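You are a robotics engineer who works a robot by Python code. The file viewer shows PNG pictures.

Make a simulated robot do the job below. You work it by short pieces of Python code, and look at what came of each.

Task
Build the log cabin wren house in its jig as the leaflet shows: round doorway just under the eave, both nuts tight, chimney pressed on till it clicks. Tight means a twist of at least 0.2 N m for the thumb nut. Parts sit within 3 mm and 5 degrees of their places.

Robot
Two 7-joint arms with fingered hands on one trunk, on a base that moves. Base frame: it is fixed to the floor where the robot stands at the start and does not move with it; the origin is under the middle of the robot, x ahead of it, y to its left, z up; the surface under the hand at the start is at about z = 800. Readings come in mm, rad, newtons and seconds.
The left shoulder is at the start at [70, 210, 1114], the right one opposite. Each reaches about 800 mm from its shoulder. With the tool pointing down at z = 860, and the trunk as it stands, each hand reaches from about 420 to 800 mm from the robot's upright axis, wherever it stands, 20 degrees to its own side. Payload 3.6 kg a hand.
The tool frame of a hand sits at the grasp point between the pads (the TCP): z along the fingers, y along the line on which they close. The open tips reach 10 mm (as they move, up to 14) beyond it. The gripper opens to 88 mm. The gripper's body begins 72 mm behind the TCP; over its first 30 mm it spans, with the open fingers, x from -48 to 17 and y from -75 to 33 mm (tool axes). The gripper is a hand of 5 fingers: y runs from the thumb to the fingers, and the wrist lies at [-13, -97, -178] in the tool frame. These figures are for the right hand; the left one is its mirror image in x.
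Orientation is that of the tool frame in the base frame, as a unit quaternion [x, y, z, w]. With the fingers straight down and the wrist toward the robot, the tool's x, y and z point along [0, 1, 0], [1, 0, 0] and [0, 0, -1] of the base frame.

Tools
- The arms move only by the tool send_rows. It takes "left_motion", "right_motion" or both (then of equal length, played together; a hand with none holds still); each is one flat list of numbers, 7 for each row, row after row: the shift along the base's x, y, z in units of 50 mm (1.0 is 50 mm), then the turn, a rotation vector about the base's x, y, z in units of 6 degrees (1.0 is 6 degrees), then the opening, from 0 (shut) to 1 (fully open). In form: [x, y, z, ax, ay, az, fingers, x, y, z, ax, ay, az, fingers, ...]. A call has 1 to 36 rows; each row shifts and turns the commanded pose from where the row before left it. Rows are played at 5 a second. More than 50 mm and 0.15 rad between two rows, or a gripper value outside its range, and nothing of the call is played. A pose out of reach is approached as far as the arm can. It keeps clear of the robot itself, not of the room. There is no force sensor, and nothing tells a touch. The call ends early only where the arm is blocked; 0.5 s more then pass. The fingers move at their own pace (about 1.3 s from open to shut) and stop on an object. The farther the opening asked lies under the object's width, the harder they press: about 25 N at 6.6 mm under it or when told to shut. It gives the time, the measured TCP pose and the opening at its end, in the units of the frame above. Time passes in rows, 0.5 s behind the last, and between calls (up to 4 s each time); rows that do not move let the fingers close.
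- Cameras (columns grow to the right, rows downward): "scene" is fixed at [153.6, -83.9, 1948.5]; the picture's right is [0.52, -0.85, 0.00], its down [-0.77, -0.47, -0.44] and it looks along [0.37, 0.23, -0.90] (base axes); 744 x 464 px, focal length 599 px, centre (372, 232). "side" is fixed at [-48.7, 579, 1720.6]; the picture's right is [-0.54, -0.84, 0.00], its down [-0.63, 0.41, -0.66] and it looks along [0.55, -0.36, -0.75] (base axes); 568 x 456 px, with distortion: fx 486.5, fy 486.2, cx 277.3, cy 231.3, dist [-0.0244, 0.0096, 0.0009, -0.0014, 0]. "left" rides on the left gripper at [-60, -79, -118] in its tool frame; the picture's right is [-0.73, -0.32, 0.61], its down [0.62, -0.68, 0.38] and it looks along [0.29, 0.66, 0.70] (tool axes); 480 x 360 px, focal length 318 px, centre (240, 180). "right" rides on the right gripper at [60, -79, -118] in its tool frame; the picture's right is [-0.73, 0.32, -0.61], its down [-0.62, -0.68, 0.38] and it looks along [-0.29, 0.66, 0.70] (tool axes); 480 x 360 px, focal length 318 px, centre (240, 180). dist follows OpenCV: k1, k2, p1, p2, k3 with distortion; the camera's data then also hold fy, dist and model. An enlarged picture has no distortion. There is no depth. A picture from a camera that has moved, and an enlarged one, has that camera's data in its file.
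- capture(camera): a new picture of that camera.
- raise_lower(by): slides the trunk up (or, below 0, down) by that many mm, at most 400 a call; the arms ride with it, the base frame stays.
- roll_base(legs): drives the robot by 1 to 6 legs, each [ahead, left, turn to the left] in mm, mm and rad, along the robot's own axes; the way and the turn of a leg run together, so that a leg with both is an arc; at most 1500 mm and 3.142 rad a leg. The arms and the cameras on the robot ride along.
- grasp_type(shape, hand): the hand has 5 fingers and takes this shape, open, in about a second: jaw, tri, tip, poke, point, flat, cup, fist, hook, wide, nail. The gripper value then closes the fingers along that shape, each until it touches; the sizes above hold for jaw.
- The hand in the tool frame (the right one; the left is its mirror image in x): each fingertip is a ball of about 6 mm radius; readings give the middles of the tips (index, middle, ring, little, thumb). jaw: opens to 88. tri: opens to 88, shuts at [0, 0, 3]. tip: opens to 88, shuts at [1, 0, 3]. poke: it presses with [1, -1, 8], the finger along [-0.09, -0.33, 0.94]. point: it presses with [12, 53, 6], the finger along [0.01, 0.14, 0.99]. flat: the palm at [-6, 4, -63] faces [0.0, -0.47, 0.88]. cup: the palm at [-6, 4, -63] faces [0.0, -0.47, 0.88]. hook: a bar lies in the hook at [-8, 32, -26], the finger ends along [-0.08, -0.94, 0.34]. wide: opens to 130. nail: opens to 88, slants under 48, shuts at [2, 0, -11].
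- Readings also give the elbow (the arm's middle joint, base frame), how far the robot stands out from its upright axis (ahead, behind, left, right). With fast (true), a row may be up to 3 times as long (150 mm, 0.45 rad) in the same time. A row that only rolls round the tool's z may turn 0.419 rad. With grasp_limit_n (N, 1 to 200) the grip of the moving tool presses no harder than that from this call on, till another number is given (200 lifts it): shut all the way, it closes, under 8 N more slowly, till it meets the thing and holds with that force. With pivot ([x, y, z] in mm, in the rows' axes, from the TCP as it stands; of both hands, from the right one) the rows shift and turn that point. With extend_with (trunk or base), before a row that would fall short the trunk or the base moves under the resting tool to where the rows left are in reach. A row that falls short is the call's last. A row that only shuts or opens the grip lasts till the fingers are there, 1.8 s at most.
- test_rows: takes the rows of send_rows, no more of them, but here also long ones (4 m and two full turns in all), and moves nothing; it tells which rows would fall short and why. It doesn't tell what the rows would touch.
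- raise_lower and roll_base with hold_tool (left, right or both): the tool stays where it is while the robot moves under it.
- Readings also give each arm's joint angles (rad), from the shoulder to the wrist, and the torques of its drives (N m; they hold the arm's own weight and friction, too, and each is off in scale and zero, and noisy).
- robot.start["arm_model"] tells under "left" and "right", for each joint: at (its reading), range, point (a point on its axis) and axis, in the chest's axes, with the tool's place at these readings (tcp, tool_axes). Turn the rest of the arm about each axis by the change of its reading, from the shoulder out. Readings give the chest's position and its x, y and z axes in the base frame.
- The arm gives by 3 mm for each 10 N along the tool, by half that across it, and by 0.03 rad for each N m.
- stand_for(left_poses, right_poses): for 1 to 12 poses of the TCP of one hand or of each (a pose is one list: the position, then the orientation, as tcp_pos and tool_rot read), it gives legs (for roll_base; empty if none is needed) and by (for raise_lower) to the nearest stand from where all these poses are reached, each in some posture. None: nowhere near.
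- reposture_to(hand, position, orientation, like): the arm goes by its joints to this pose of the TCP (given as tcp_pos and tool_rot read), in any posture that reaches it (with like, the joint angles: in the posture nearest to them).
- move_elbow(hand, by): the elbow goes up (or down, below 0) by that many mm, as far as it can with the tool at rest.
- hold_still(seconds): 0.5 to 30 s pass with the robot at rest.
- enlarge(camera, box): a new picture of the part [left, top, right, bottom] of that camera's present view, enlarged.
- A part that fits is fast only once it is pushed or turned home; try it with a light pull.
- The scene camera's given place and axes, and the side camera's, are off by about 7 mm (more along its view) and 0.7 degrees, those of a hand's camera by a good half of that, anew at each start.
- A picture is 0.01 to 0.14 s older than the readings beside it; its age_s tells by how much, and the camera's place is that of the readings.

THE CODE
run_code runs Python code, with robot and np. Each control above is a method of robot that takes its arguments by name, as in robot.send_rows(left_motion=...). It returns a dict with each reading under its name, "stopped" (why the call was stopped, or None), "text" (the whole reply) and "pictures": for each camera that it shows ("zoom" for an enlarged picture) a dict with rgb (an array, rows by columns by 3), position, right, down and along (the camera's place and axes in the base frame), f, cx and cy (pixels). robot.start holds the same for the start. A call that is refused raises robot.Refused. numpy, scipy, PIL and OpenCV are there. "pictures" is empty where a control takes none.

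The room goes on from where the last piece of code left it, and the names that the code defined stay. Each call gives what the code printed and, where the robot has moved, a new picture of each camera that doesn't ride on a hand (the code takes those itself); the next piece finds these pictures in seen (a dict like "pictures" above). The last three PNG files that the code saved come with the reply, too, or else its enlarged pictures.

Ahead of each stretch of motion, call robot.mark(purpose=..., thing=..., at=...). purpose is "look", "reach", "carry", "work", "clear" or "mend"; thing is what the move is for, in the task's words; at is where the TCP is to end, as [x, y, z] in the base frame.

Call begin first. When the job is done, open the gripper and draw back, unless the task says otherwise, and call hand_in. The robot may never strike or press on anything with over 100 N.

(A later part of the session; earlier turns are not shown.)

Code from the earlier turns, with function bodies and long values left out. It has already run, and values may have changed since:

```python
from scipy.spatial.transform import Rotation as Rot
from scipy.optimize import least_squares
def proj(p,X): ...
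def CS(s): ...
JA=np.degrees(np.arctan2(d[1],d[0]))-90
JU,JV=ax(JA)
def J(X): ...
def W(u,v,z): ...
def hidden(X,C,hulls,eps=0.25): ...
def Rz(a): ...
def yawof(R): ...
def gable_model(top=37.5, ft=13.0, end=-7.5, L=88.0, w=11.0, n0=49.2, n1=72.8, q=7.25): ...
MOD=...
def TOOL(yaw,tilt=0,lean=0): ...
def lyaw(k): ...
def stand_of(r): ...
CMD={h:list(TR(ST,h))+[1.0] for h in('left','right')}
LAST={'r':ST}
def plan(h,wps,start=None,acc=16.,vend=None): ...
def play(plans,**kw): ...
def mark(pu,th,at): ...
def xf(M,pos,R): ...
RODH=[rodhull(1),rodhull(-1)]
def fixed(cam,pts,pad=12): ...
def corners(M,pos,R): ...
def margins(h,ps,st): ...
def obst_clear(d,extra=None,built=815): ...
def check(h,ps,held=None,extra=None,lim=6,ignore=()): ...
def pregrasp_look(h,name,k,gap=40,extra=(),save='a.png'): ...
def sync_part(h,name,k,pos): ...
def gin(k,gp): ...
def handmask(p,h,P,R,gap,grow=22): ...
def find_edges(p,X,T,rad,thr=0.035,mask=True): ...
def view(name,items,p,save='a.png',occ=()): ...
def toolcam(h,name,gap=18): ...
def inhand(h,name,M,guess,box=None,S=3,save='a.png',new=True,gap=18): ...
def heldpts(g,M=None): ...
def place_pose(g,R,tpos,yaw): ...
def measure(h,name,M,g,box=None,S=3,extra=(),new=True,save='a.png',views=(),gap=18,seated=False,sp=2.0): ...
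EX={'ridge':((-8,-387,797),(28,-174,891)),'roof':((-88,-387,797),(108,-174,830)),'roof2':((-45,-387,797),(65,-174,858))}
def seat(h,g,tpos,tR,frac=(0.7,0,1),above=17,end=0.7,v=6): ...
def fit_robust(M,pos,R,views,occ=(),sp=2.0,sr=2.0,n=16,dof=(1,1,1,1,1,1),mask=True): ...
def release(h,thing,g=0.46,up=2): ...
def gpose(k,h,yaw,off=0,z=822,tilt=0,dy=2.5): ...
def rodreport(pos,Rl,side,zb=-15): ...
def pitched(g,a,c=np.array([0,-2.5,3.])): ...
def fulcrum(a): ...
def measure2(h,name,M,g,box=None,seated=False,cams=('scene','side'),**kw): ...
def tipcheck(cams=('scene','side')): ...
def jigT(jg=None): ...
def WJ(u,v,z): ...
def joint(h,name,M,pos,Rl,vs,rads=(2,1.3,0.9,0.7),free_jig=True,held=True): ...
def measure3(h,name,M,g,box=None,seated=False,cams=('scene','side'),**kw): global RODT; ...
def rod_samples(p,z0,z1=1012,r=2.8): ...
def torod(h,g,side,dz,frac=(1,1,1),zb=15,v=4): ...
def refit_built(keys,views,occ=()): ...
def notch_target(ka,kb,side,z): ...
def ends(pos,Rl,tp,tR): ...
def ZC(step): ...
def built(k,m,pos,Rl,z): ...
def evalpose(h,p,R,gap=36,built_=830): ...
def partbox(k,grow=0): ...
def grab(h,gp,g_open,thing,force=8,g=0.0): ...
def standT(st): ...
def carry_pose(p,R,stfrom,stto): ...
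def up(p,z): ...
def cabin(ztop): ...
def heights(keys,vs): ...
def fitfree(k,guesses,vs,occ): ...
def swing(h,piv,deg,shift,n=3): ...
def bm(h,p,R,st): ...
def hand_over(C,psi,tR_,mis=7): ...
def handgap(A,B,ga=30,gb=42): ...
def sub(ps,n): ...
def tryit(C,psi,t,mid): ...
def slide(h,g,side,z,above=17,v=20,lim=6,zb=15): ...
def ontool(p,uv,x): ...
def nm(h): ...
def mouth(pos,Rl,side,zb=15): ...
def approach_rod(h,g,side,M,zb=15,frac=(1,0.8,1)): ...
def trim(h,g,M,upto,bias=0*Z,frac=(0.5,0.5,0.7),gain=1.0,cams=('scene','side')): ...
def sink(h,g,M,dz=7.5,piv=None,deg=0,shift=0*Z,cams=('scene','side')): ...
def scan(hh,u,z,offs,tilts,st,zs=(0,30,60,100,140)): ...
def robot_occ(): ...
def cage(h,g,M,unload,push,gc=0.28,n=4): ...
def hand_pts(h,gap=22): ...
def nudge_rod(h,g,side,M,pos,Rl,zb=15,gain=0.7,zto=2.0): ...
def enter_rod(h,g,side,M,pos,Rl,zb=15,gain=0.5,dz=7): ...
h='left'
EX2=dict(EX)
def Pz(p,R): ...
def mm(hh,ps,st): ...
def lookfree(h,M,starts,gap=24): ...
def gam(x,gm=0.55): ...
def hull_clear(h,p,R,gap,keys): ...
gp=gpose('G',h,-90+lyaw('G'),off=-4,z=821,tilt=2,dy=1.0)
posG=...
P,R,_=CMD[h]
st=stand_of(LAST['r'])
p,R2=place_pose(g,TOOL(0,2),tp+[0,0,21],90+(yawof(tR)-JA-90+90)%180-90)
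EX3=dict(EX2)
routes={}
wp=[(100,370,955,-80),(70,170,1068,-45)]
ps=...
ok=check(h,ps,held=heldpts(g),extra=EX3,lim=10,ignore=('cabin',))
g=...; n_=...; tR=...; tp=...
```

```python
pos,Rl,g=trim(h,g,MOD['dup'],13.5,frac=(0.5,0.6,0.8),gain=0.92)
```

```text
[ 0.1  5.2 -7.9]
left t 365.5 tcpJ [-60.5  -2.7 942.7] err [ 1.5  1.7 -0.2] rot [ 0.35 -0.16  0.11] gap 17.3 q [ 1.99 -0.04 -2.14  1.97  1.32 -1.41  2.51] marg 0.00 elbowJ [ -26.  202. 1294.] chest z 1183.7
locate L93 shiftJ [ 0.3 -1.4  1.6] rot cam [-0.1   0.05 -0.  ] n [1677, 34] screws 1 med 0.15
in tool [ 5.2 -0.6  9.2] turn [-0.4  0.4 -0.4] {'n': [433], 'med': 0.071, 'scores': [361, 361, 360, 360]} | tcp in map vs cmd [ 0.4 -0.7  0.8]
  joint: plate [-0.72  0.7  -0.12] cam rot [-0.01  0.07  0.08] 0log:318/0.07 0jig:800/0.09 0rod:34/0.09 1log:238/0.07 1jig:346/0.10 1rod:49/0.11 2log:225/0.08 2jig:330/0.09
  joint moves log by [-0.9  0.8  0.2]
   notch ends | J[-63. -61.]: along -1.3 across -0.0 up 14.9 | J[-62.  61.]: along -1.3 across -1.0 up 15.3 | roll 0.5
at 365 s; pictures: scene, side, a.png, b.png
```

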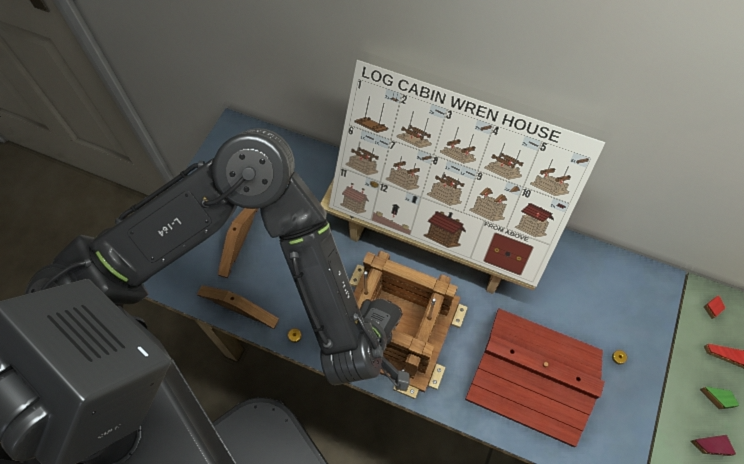

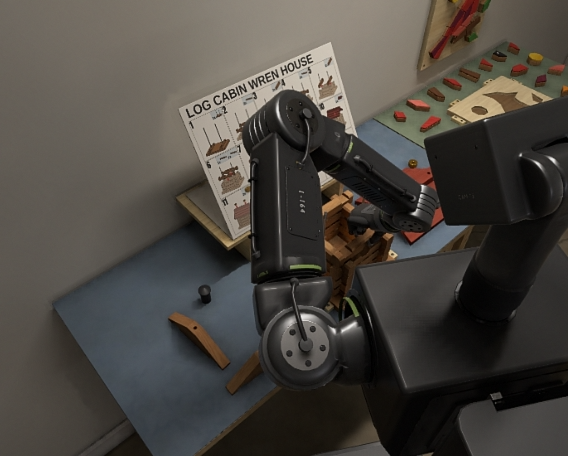

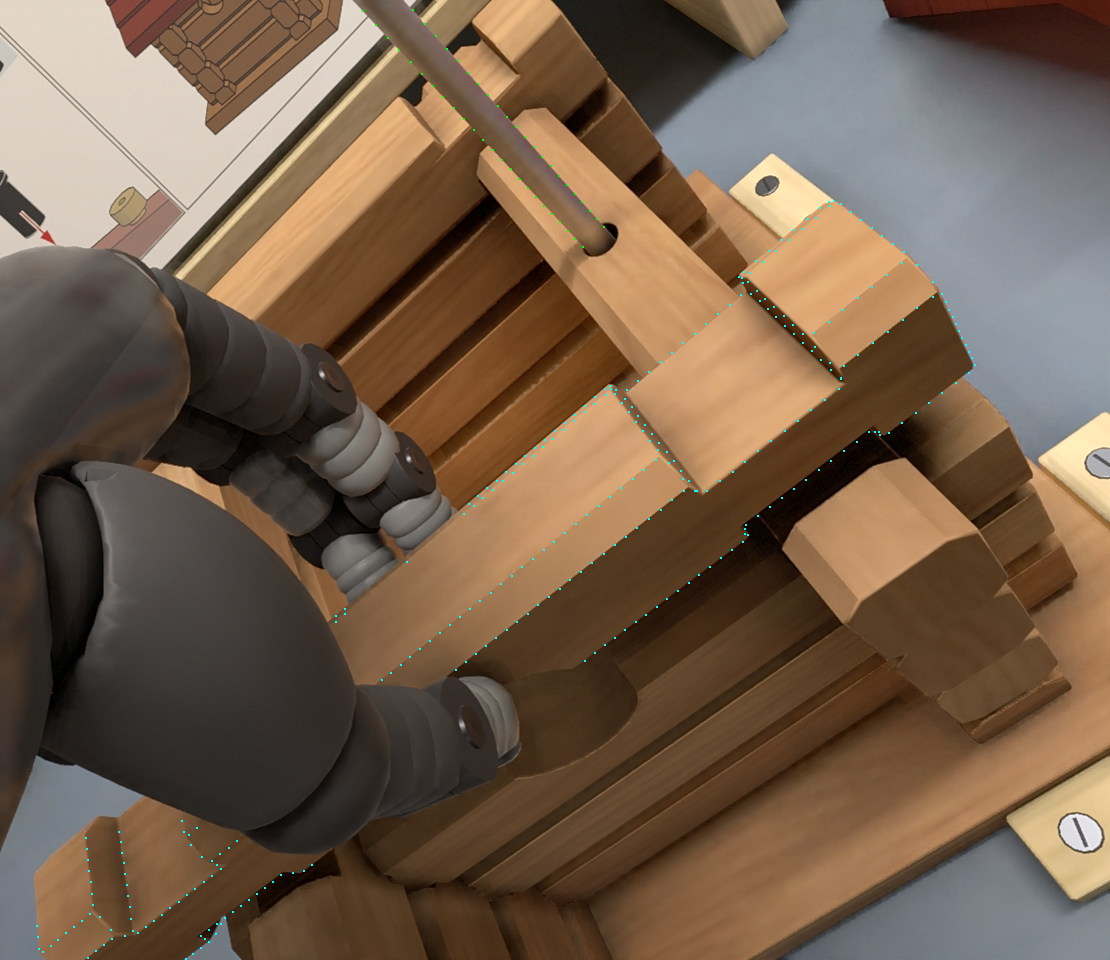

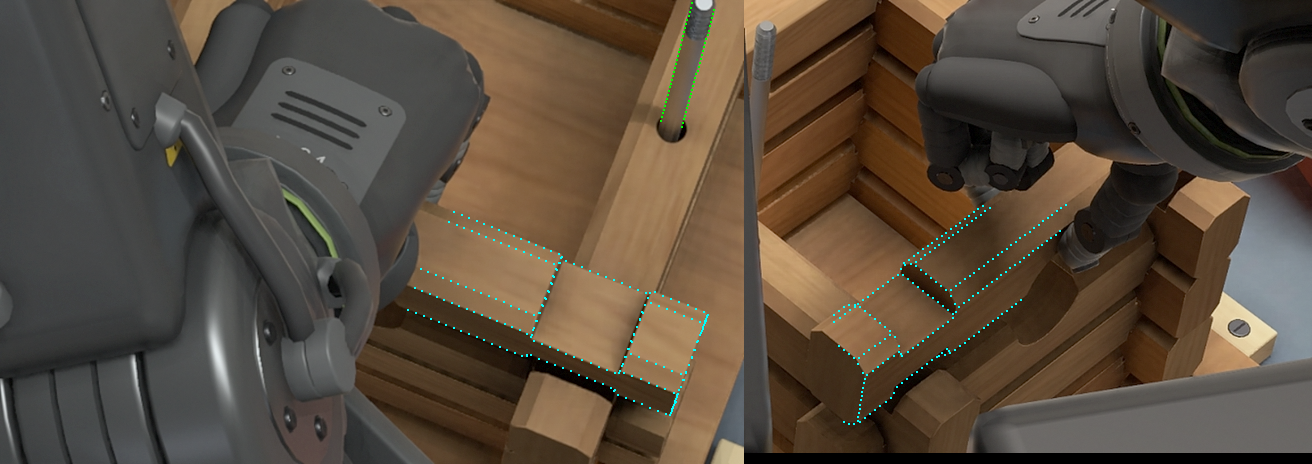

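```python
pos,Rl,g=trim(h,g,MOD['dup'],10.0,frac=(0.3,0.5,0.8),gain=0.7)
```

```text
[ 0.4 -0.9 -5.1]
left t 366.6 tcpJ [-60.2  -4.6 937.6] err [ 2.1  0.4 -1. ] rot [0.06 0.2  0.14] gap 17.3 q [ 1.98 -0.04 -2.15  1.96  1.3  -1.4   2.5 ] marg 0.02 elbowJ [ -22.  201. 1289.] chest z 1183.7
locate L94 shiftJ [ 0.4 -0.9  1.2] rot cam [-0.12  0.08 -0.11] n [1667, 32] screws 1 med 0.14
in tool [ 5.  -1.   9.5] turn [0.1 0.  0.1] {'n': [429], 'med': 0.072, 'scores': [358, 358, 357, 357]} | tcp in map vs cmd [ 2.  -0.8 -0.7]
  joint: plate [-0.66  0.68 -0.15] cam rot [-0.02  0.11 -0.01] 0log:314/0.07 0jig:813/0.09 0rod:32/0.08 1log:241/0.09 1jig:317/0.10 1rod:47/0.10 2log:226/0.10 2jig:323/0.10
  joint moves log by [-0.9  0.8  0.3]
   notch ends | J[-63. -61.]: along -0.2 across 0.3 up 9.0 | J[-62.  61.]: along -0.2 across 0.5 up 9.1 | roll -0.0
at 367 s; pictures: scene, side, a.png, b.png
```

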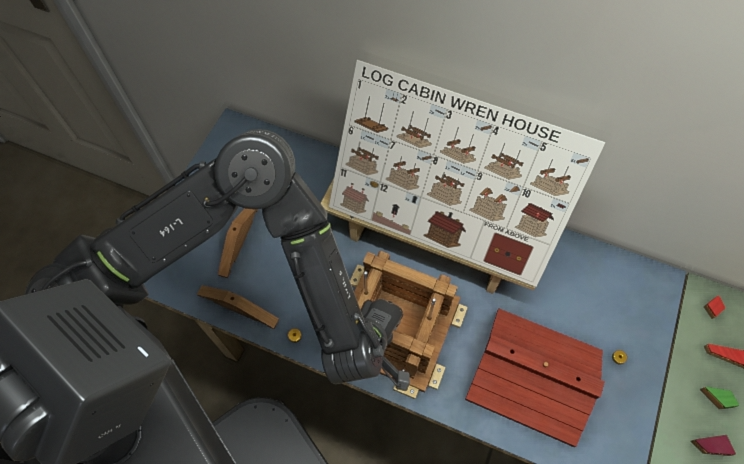

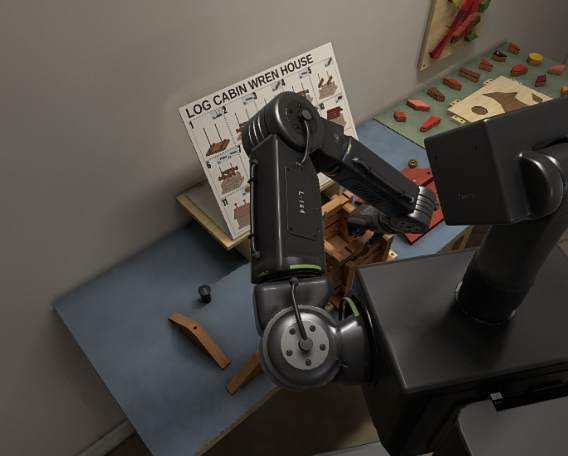

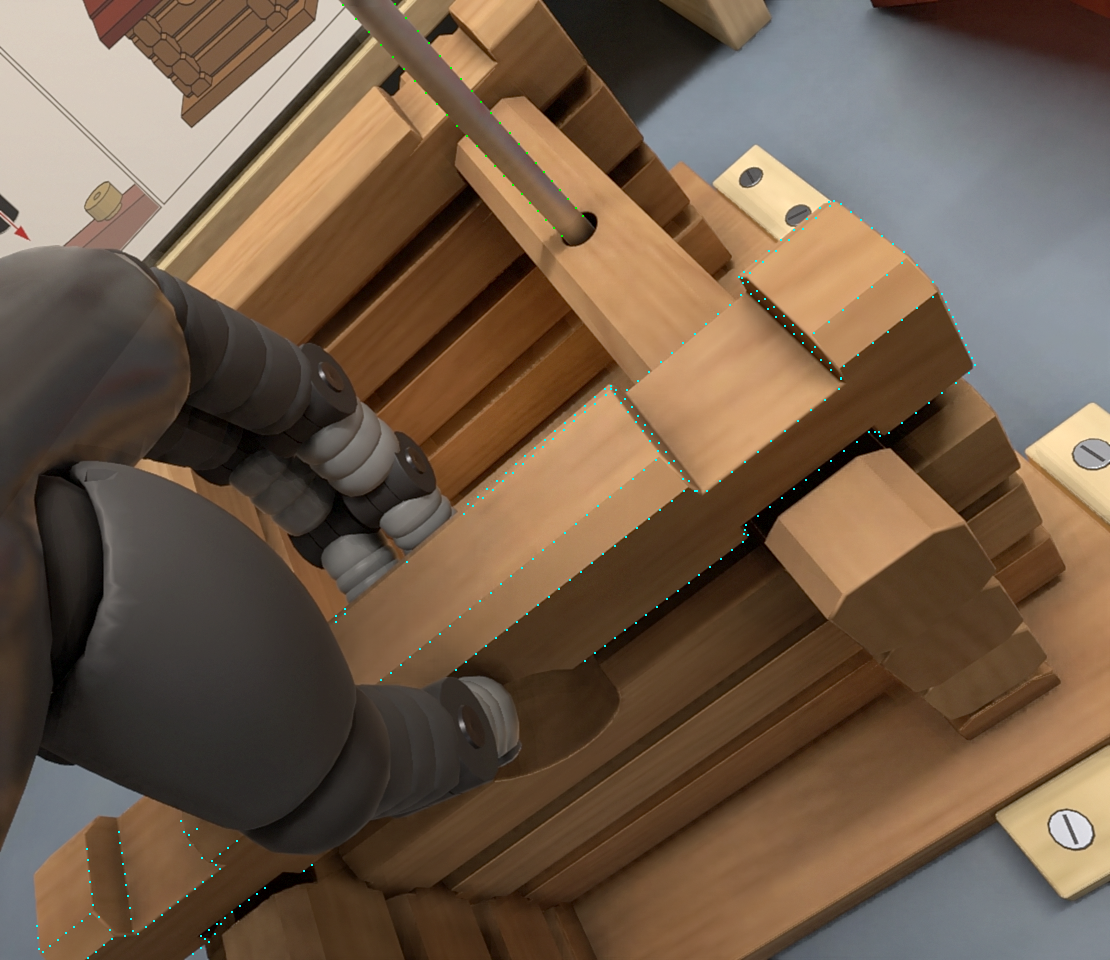

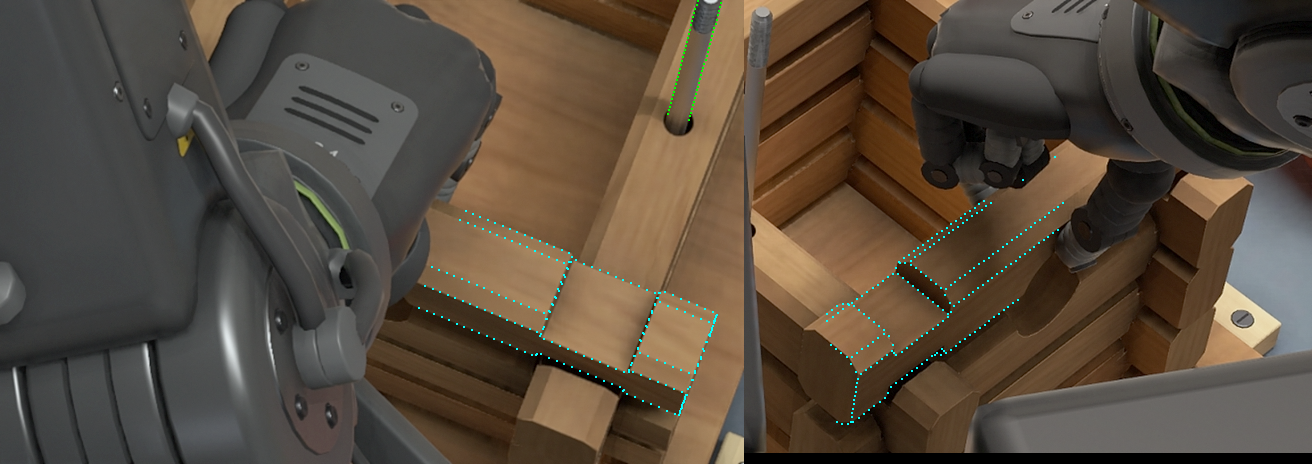

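```python
pos,Rl,g=sink(h,g,MOD['dup'],dz=7.0,shift=-0.25*JU)
```

```text
left t 368.0 tcpJ [-59.4  -4.8 930.9] err [ 2.1  0.  -0.1] rot [0.06 0.2  0.14] gap 17.3 q [ 1.96 -0.04 -2.15  1.96  1.28 -1.41  2.51] marg 0.01 elbowJ [ -22.  203. 1284.] chest z 1183.3
locate L95 shiftJ [ 0.8 -1.2  1.3] rot cam [-0.16  0.02 -0.01] n [1618, 28] screws 2 med 0.15
in tool [ 5.  -1.3  9.6] turn [ 0.1  0.2 -0.2] {'n': [394], 'med': 0.051, 'scores': [333, 333, 333, 333]} | tcp in map vs cmd [ 1.9 -1.4  0.8]
  joint: plate [-0.61  0.69 -0.17] cam rot [0.03 0.03 0.07] 0log:298/0.07 0jig:787/0.10 0rod:28/0.15 1log:241/0.08 1jig:319/0.11 1rod:42/0.13 2log:216/0.10 2jig:331/0.12
  joint moves log by [-0.9  0.9  0.1]
   notch ends | J[-63. -61.]: along -0.2 across 0.7 up 2.4 | J[-62.  61.]: along -0.2 across 0.8 up 2.9 | roll -0.2
at 368 s; pictures: scene, side, a.png, b.png
```

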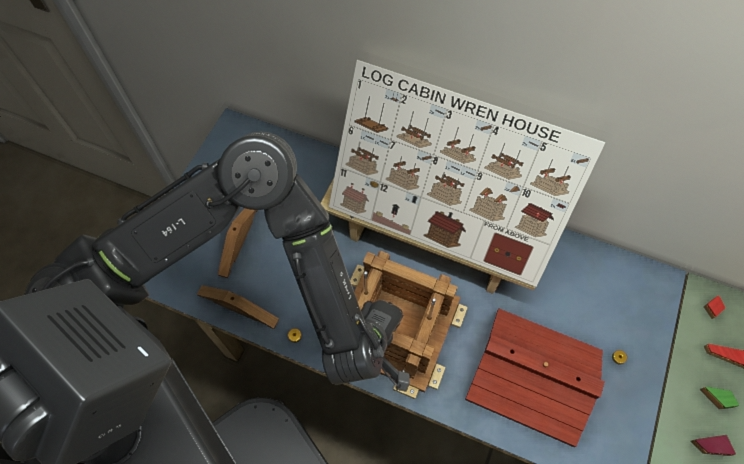

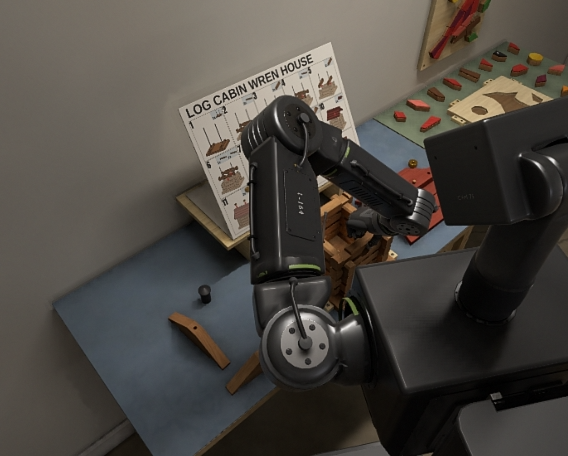

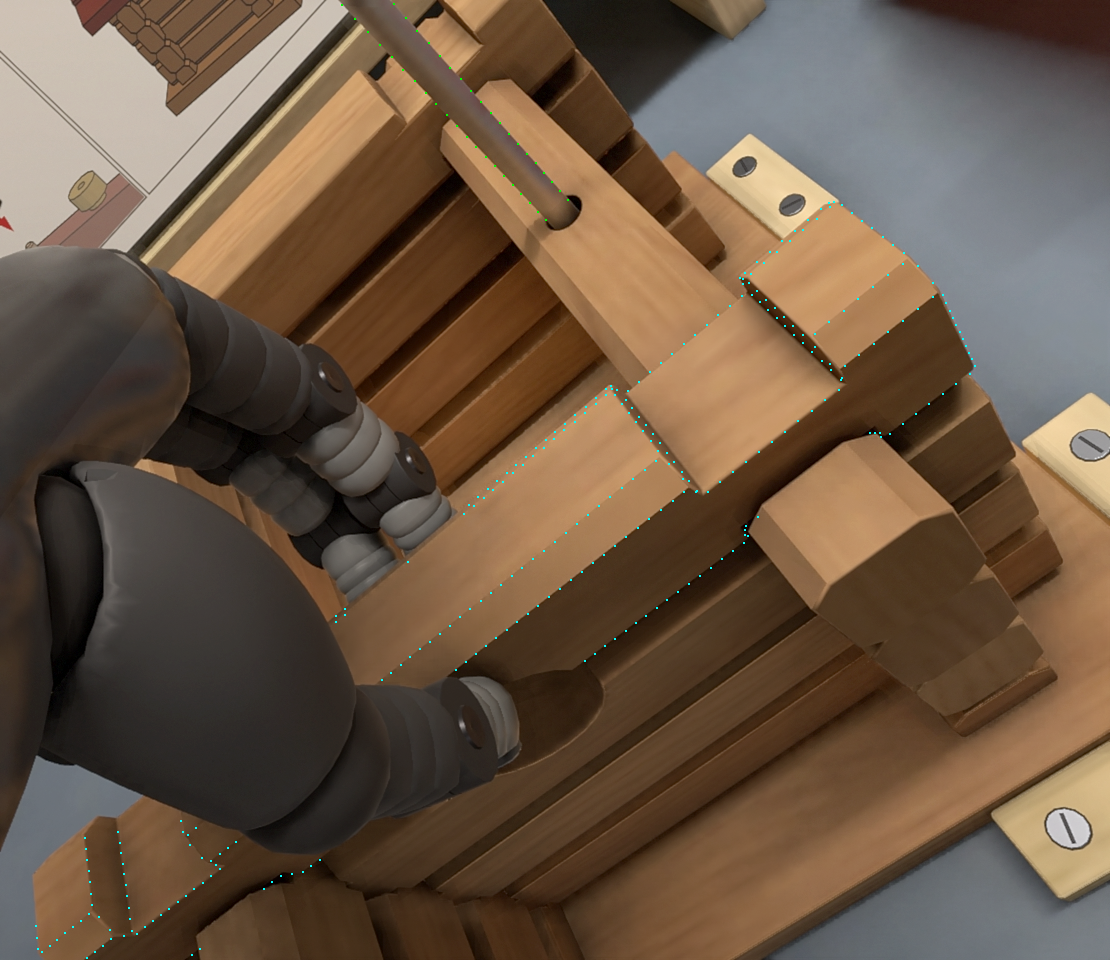

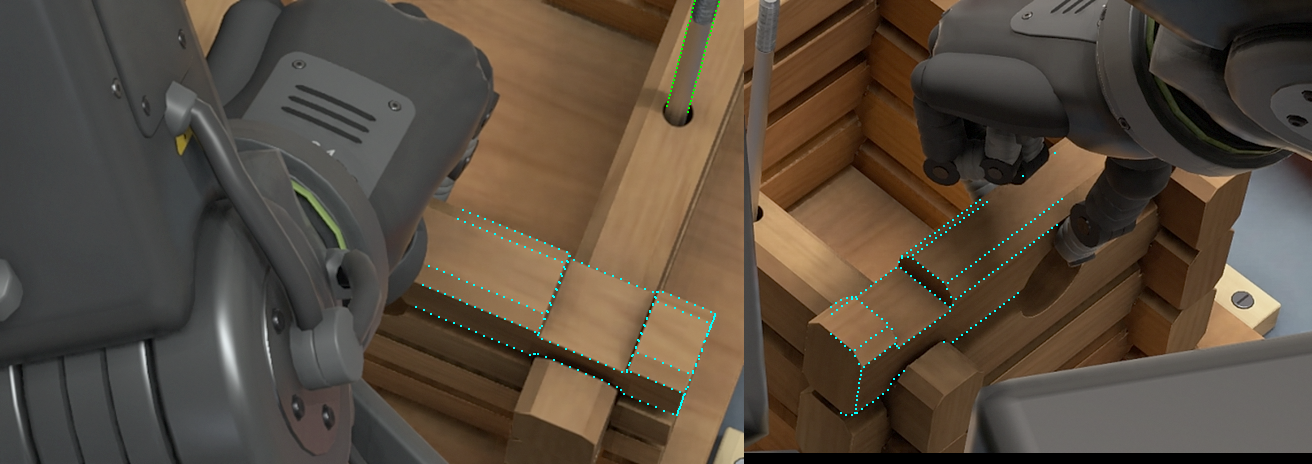

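```python
built('G','dup',pos,Rl,ZC(8))
P,R,_=CMD[h]
gp=gpose('G1',h,-90+lyaw('G1'),off=2,z=841,tilt=1,dy=1.5);pre=gp[0]+[0,0,38]
g0=gin('G1',gp);print(g0)
for side,vv in (('R',-61),('L',61)):
    p_,R_=place_pose(g0,TOOL(-90,1),WJ(0,vv,ZC(9)),0)
    for gap in (18,38):
        d={k:p_+X@R_.T for k,X in hand_pts(h,gap).items()};print(side,gap,{k:v for k,v in obst_clear(d,built=975).items() if v[0]<40})
wp=[(55,165,1062,-45),(105,340,975,-78)]
ps=[(P,R,0.46)]+plan(h,[dict(p=up(P,1050),b=35,v=35)]+[dict(p=W(*w[:3]),R=TOOL(w[3],2),b=80) for w in wp]+[dict(p=pre+[0,0,28]+10*JU,R=gp[1],g=0.48,b=25),dict(p=pre,v=20)],start=[P,R,0.46])
ok=check(h,ps+plan(h,[dict(p=gp[0])],start=list(ps[-1])),extra=EX,lim=10)
if ok:
    mark('clear','upper door log G',up(P,1050));play({h:ps[:1]})
    mark('reach','first gable',pre);play({h:ps[1:]})
    n_=nm(h);posG,RG=pregrasp_look(h,n_,'G1',gap=41)
    heights(['G','A'],cabin(935))
```

```text
(array([-2.   , -2.006, 28.969]), array([[ 1.   , -0.   ,  0.   ],
       [-0.   , -1.   ,  0.017],
       [-0.   , -0.017, -1.   ]]))
R 18 {'rodR': (8, 'thumb')}
R 38 {'rodR': (12, 'palm')}
L 18 {'rodL': (8, 'thumb')}
L 38 {'rodL': (12, 'palm')}
24 rows; every row is in reach ; near {'rodL': (23, 'palm'), 'rodR': (34, 'palm')} margin 0.13
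left t 369.6 tcpJ [-59.5  -4.9 930.8] err [ 1.3  0.1 -0.8] rot [0.06 0.2  0.14] gap 40.8 q [ 1.95 -0.04 -2.15  1.96  1.28 -1.41  2.51] marg 0.01 elbowJ [ -22.  203. 1284.] chest z 1183.3
left t 374.7 tcpJ [ 47.8 372.1 878. ] err [ 0.3 -1.  -1. ] rot [0.08 0.12 0.07] gap 41.7 q [ 1.82  1.84 -2.22  2.11  1.82 -0.76 -0.9 ] marg 0.34 elbowJ [-151.  663. 1154.] chest z 1184.2
G1 seen off map by [ 2.9 -3.9 -3.2] yaw -0.05 {'n': [295], 'med': 0.088} cam in tool [ -58.3  -76.7 -117.8]
   G free fit [-61.5  -0.8 920.1] turn [ 0.03 -0.11  0.12] {'n': [688, 620], 'med': 0.153}
   A free fit [ 60.5   0.1 919.9] turn [ 0.05 -1.16  0.07] {'n': [679, 655], 'med': 0.186}
at 375 s; pictures: scene, side, a.png
```

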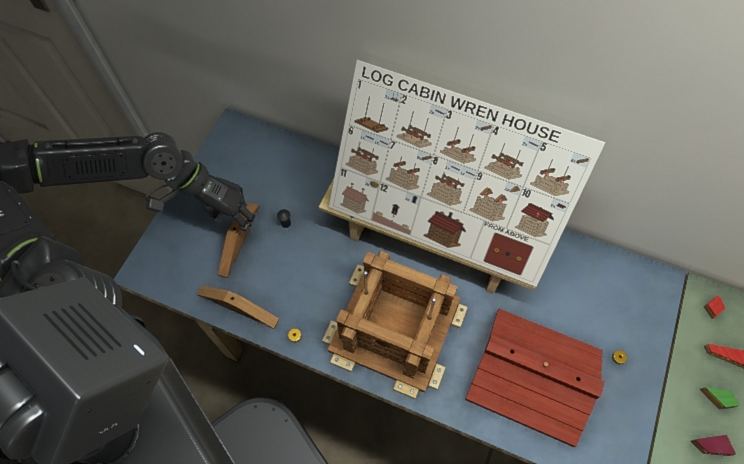

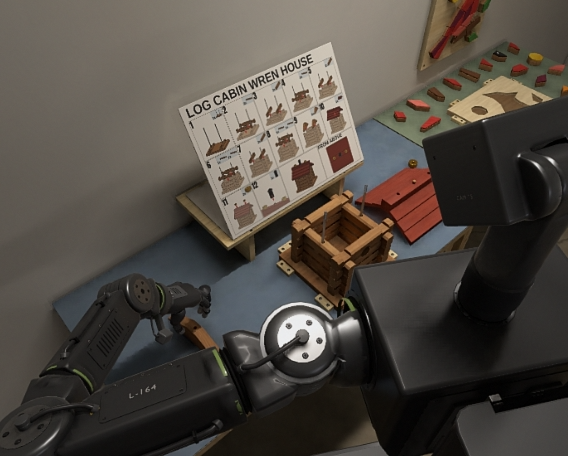

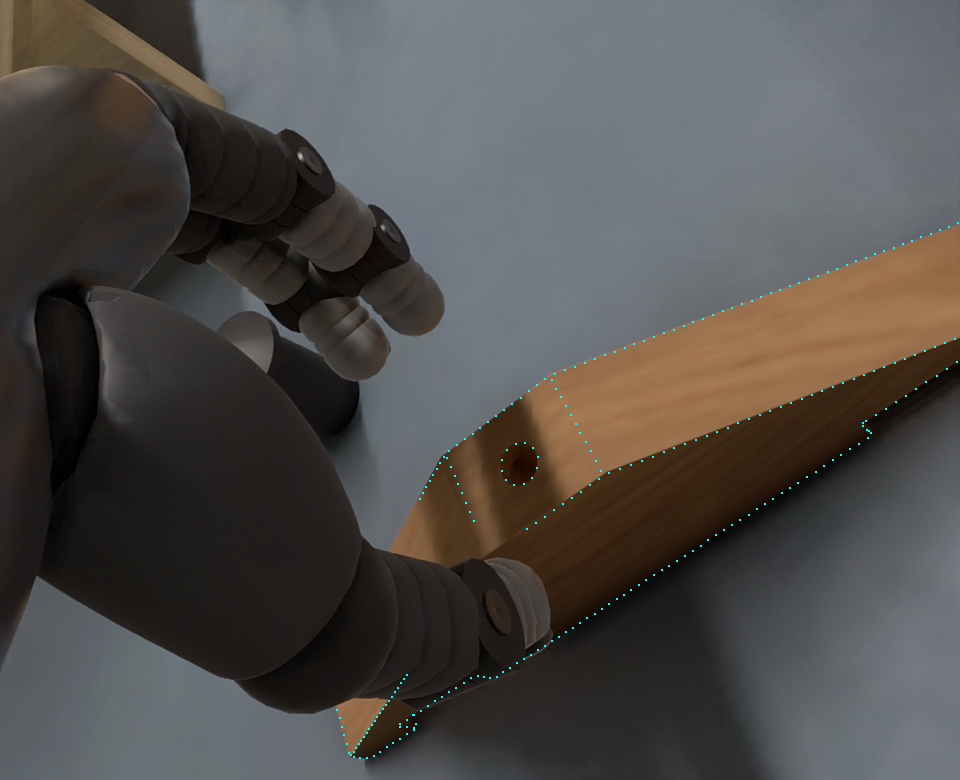

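```python
sync_part(h,n_,'G1',posG)
ps=plan(h,[dict(p=gp[0]+[0,0,22],b=8,v=14),dict(p=gp[0],v=14)],acc=10)
if check(h,ps,extra=EX):
    r=grab(h,gp,0.48,'first gable')
    g=inhand(h,nm(h),MOD['gable'],gin('G1',gp),box=[110,40,480,360])
```

```text
tcp in map vs cmd [-2.4  4.7  1.9]
5 rows; every row is in reach ; near {} margin 0.41
left t 377.8 tcpJ [ 50.3 368.4 838. ] err [ 2.8 -4.7 -3. ] rot [0.08 0.24 0.07] gap 17.8 q [ 1.61  1.71 -2.2   2.04  1.91 -0.55 -1.  ] marg 0.36 elbowJ [-116.  653. 1167.] chest z 1184.2
[[-6.5, 14.6, 2.7], [8.0, 15.2, 3.4], [20.9, -5.6, -50.9], [30.0, -6.5, -56.1], [0.4, -15.6, 2.6]]
in tool [-2.  -0.5 27.1] turn vs guess (tool axes) [ 3.9  0.3 -1.2] {'n': [348], 'med': 0.093, 'scores': [245, 245, 245, 245]}
at 378 s; pictures: scene, side, a.png
```

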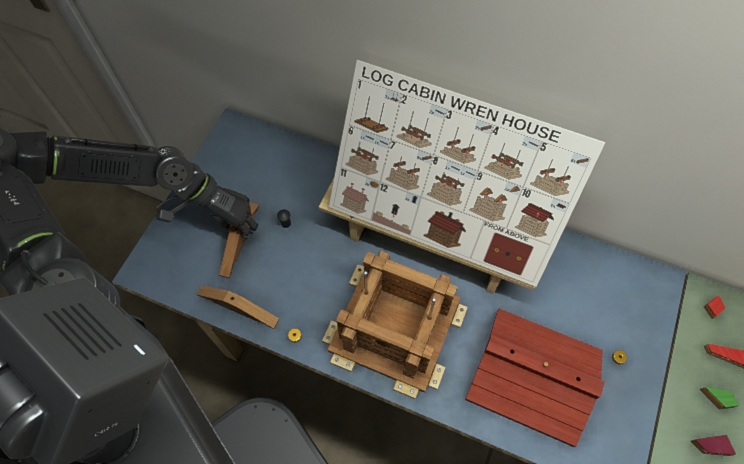

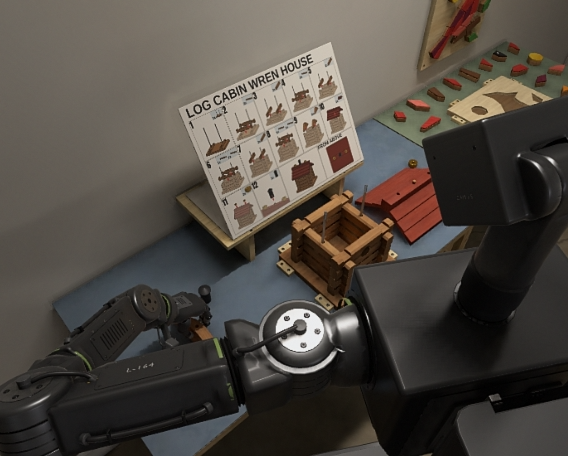

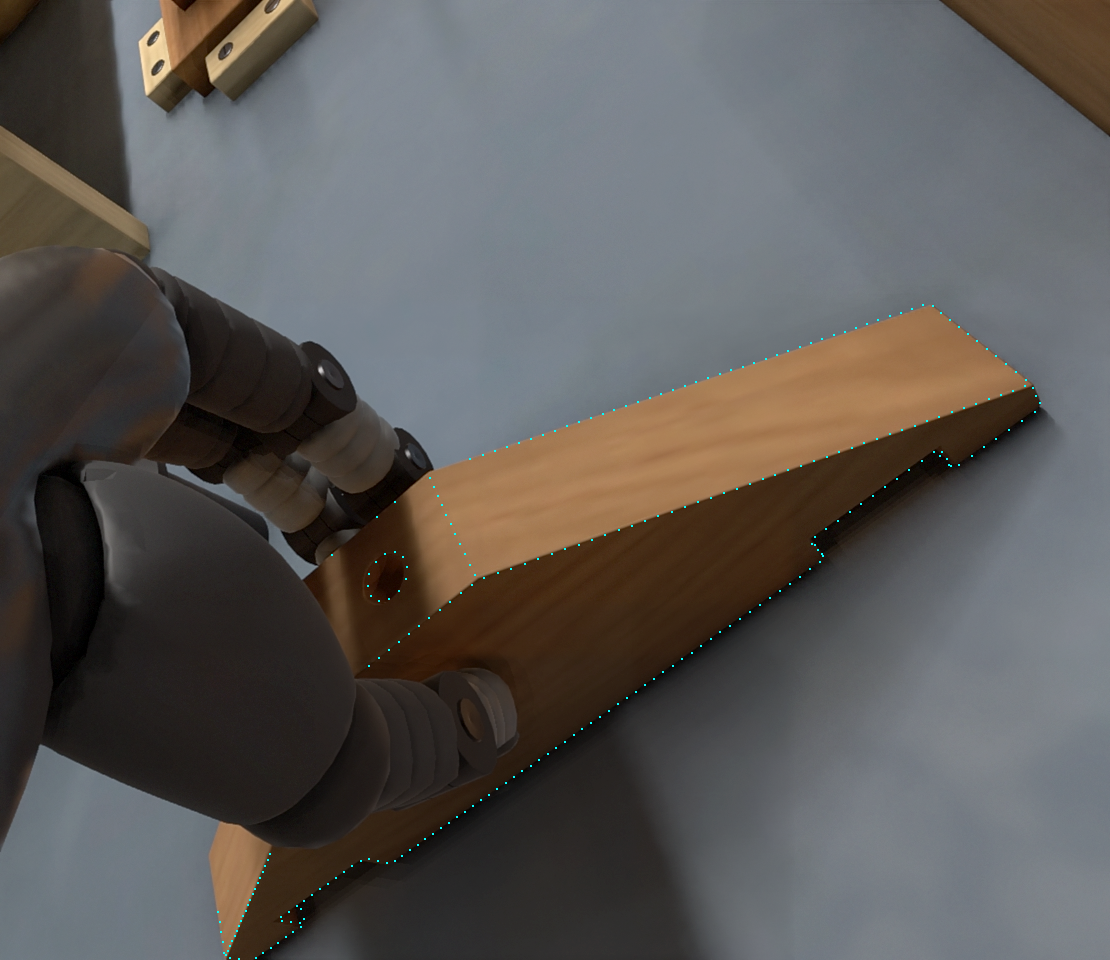

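```python
P,R,_=CMD[h];MG=MOD['gable']
p,R2=torod(h,g,'R',22);print(J(p),np.degrees(Rot.from_matrix(R2@TOOL(-90).T).as_rotvec()).round(1))
EX3=dict(EX2);EX3['cabin']=((-88,-88,797),(88,88,935));EX3['G2']=partbox('G2')
ps=plan(h,[dict(p=P+[0,0,80]+5*JU,b=45,v=28),dict(p=W(70,290,1030),b=80),dict(p=W(35,130,1098),R=R2,b=70),dict(p=p+[0,0,20],b=16),dict(p=p,v=14)])
ok=check(h,ps,held=heldpts(g,MG),extra=EX3,lim=10)
if ok:
    mark('carry','first gable',p);play({h:ps})
    pos,Rl,g=measure3(h,nm(h),MG,g);rodreport(pos,Rl,'R',-15)
```

```text
[   1.355  -58.64  1077.714] [-4.9 -0.4 -1.4]
18 rows; every row is in reach ; near {'G2': (33, 'log'), 'rodR_log': (22, 'log')} margin 0.31
left t 382.7 tcpJ [   5.2  -63.3 1074.6] err [ 3.8 -4.7 -3.1] rot [-0.12  0.04  0.13] gap 17.2 q [ 1.82  0.5  -1.7   1.74  1.64 -0.81  0.23] marg 0.61 elbowJ [  42.  344. 1251.] chest z 1183.3
locate L98 shiftJ [-0.7 -0.1  1.3] rot cam [ 0.    0.07 -0.13] n [1034, 49] screws 0 med 0.09
in tool [-0.5 -0.2 27.1] turn [-1.5  0.7  1.9] {'n': [353], 'med': 0.084, 'scores': [250, 250, 250, 250]} | tcp in map vs cmd [ 2.3 -2.6 -2. ]
  joint: plate [-0.75  0.77 -0.16] cam rot [ 0.14 -0.01  0.11] 0log:260/0.11 0jig:482/0.08 0rod:50/0.11 1log:185/0.11 1jig:1111/0.09 1rod:34/0.17 2log:297/0.24 2jig:104/0.17 2rod:44/0.11
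  joint moves log by [-1.5  1.5  1.3]
hole mouth off rod tip [ 2.4 -1.9 21.2] hole axis lean u,v (deg) [-0.8  1.7] yaw -2.2
at 383 s; pictures: scene, side, a.png, b.png
```

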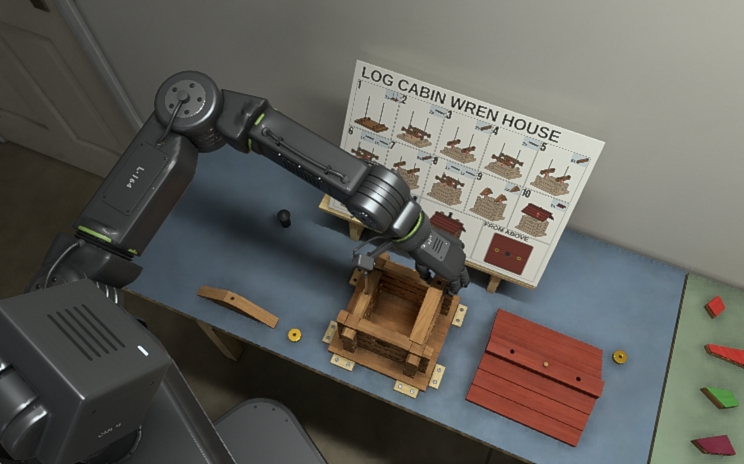

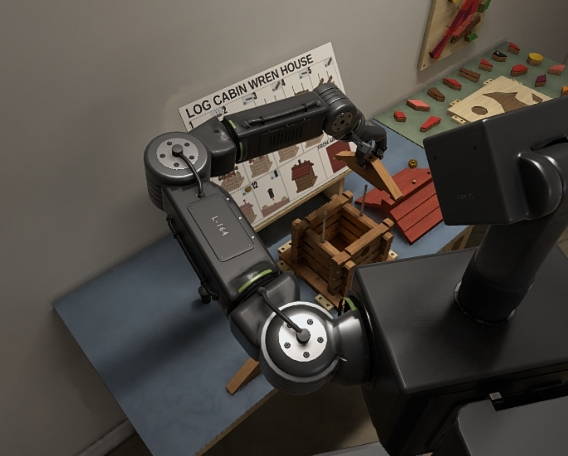

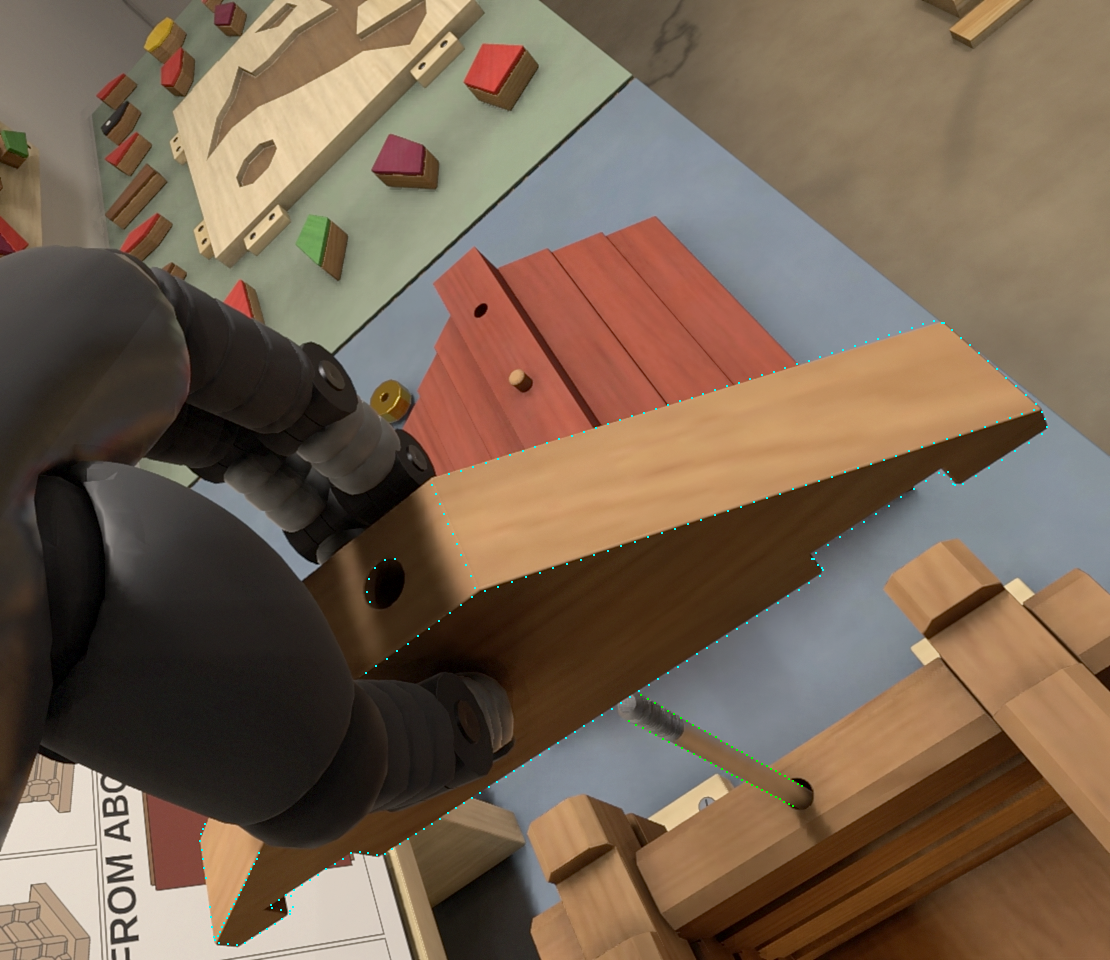

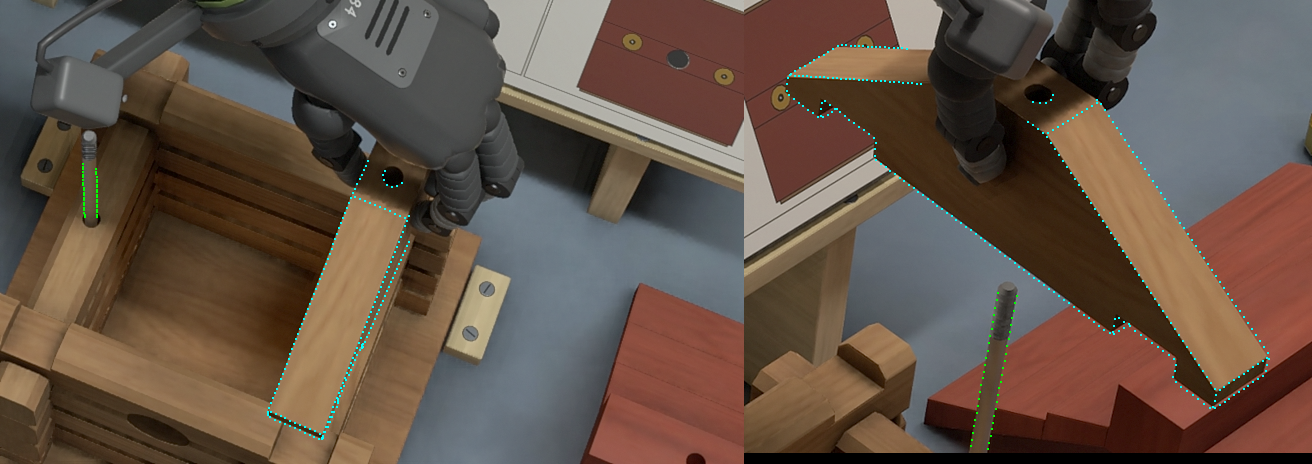

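```python
def fit_params(mk,par,names,pos,Rl,views,occs,rads=(1.5,1.0,0.7),sig=1.5,K=14):
    par=dict(par);p0=np.array([par[n] for n in names])
    for rad in rads:
        M=mk(**par);E=M['E'];ln=np.linalg.norm(E[:,1]-E[:,0],axis=1)
        idx=np.concatenate([[i]*max(1,int(l/1.5)) for i,l in enumerate(ln)]).astype(int);t=np.concatenate([(np.arange(max(1,int(l/1.5)))+0.5)/max(1,int(l/1.5)) for l in ln])[:,None]
        pts=lambda E_:E_[idx,0]*(1-t)+E_[idx,1]*t
        X0=pts(E);T0=(E[idx,1]-E[idx,0])/ln[idx,None];D=[]
        for p,oc in zip(views,occs):
            vis=~hidden(X0,Rl.T@(p['position']-pos),M['H'])
            if len(oc): vis&=~hidden(pos+X0@Rl.T,p['position'],oc)
            ii=np.where(vis)[0];q,n,ok,w,sc=find_edges(p,pos+X0[ii]@Rl.T,T0[ii]@Rl.T,rad);D.append((p,ii[ok],q[ok],n[ok],w[ok]/sc))
        def res(x):
            pp=dict(par);pp.update(zip(names,x[6:]));X=pts(mk(**pp)['E']);B=Rot.from_rotvec(x[3:6]/100).as_matrix()@Rl
            return np.concatenate([w*((proj(p,pos+x[:3]+X[ii]@B.T)-q)*n).sum(1) for p,ii,q,n,w in D]+[0.3*(x[6:]-p0)/sig])
        s=least_squares(res,np.concatenate([np.zeros(6),[par[n] for n in names]]),loss='cauchy',f_scale=max(0.15,rad*0.25))
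        par.update(zip(names,s.x[6:]));pos=pos+s.x[:3];Rl=Rot.from_rotvec(s.x[3:6]/100).as_matrix()@Rl
    o=0;tx=[]
    for d in D: tx.append('%d/%.3f'%(len(d[1]),np.median(np.abs(s.fun[o:o+len(d[1])]))));o+=len(d[1])
    print({k:round(float(v),2) for k,v in par.items()},tx);return par,pos,Rl
vs=[fixed(cam,corners(MG,pos,Rl),5) for cam in ('scene','side')];ro=robot_occ()
par,pos2,Rl2=fit_params(gable_model,dict(top=37.5,ft=13.,end=-7.5,L=88.,w=11.,n0=49.2,n1=72.8,q=7.25),['top','ft','end','L','w','n0','n1','q'],pos,Rl,[CS('L98')]+vs,[RODH,ro+RODH,ro+RODH])
print((Rz(JA).T@(pos2-pos)).round(2));rodreport(pos2,Rl2,'R',-15)
```

```text
{'top': 36.98, 'ft': 13.64, 'end': -9.06, 'L': 88.31, 'w': 10.93, 'n0': 49.31, 'n1': 73.13, 'q': 7.27} ['359/0.078', '248/0.066', '402/0.079']
[0.33 0.17 0.67]
hole mouth off rod tip [ 2.7 -1.7 21.9] hole axis lean u,v (deg) [-0.7  1.5] yaw -2.1
at 383 s; pictures: 2284_zoom.png, 2285_zoom.png
```

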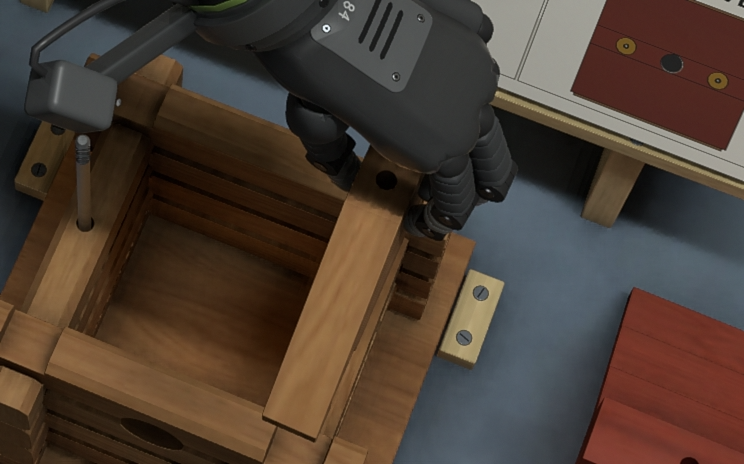

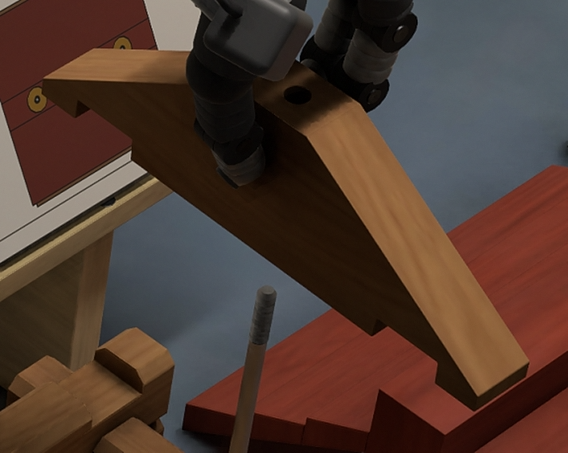

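```python
MG=MOD['gable']=gable_model(top=37.0,ft=13.6,end=-9.05,L=88.2,w=10.95,n0=49.25,n1=73.0,q=7.25)
pos,Rl=pos2,Rl2;P,R,_=CMD[h];g=(R.T@(pos-P),R.T@Rl)
pos,Rl,g=approach_rod(h,g,'R',MG,frac=(1,0.9,0.9))
```

```text
left t 384.4 tcpJ [   1.3  -62.6 1057.6] err [ 1.5 -3.7 -0.5] rot [-0.06  0.13  0.07] gap 17.2 q [ 1.8   0.48 -1.72  1.75  1.6  -0.8   0.29] marg 0.61 elbowJ [  45.  341. 1244.] chest z 1183.3
locate L99 shiftJ [-1.8  0.6  1. ] rot cam [-0.07  0.09 -0.06] n [1016, 37] screws 0 med 0.09
in tool [-0.6 -0.7 25.9] turn [ 0.   0.2 -0.1] {'n': [353], 'med': 0.026, 'scores': [284, 284, 283, 283]} | tcp in map vs cmd [ 0.9 -1.4 -0.3]
  joint: plate [-0.76  0.83 -0.13] cam rot [0.05 0.23 0.05] 0log:257/0.04 0jig:503/0.06 0rod:36/0.14 1log:186/0.12 1jig:1059/0.09 1rod:10/0.25 2log:297/0.07 2jig:153/0.25 2rod:45/0.10
  joint moves log by [-0.9  1.   1. ]
hole mouth off rod tip [-0.4  0.5  4. ] hole axis lean u,v (deg) [ 0.1 -0.1] yaw -0.5
at 384 s; pictures: scene, side, a.png, b.png
```

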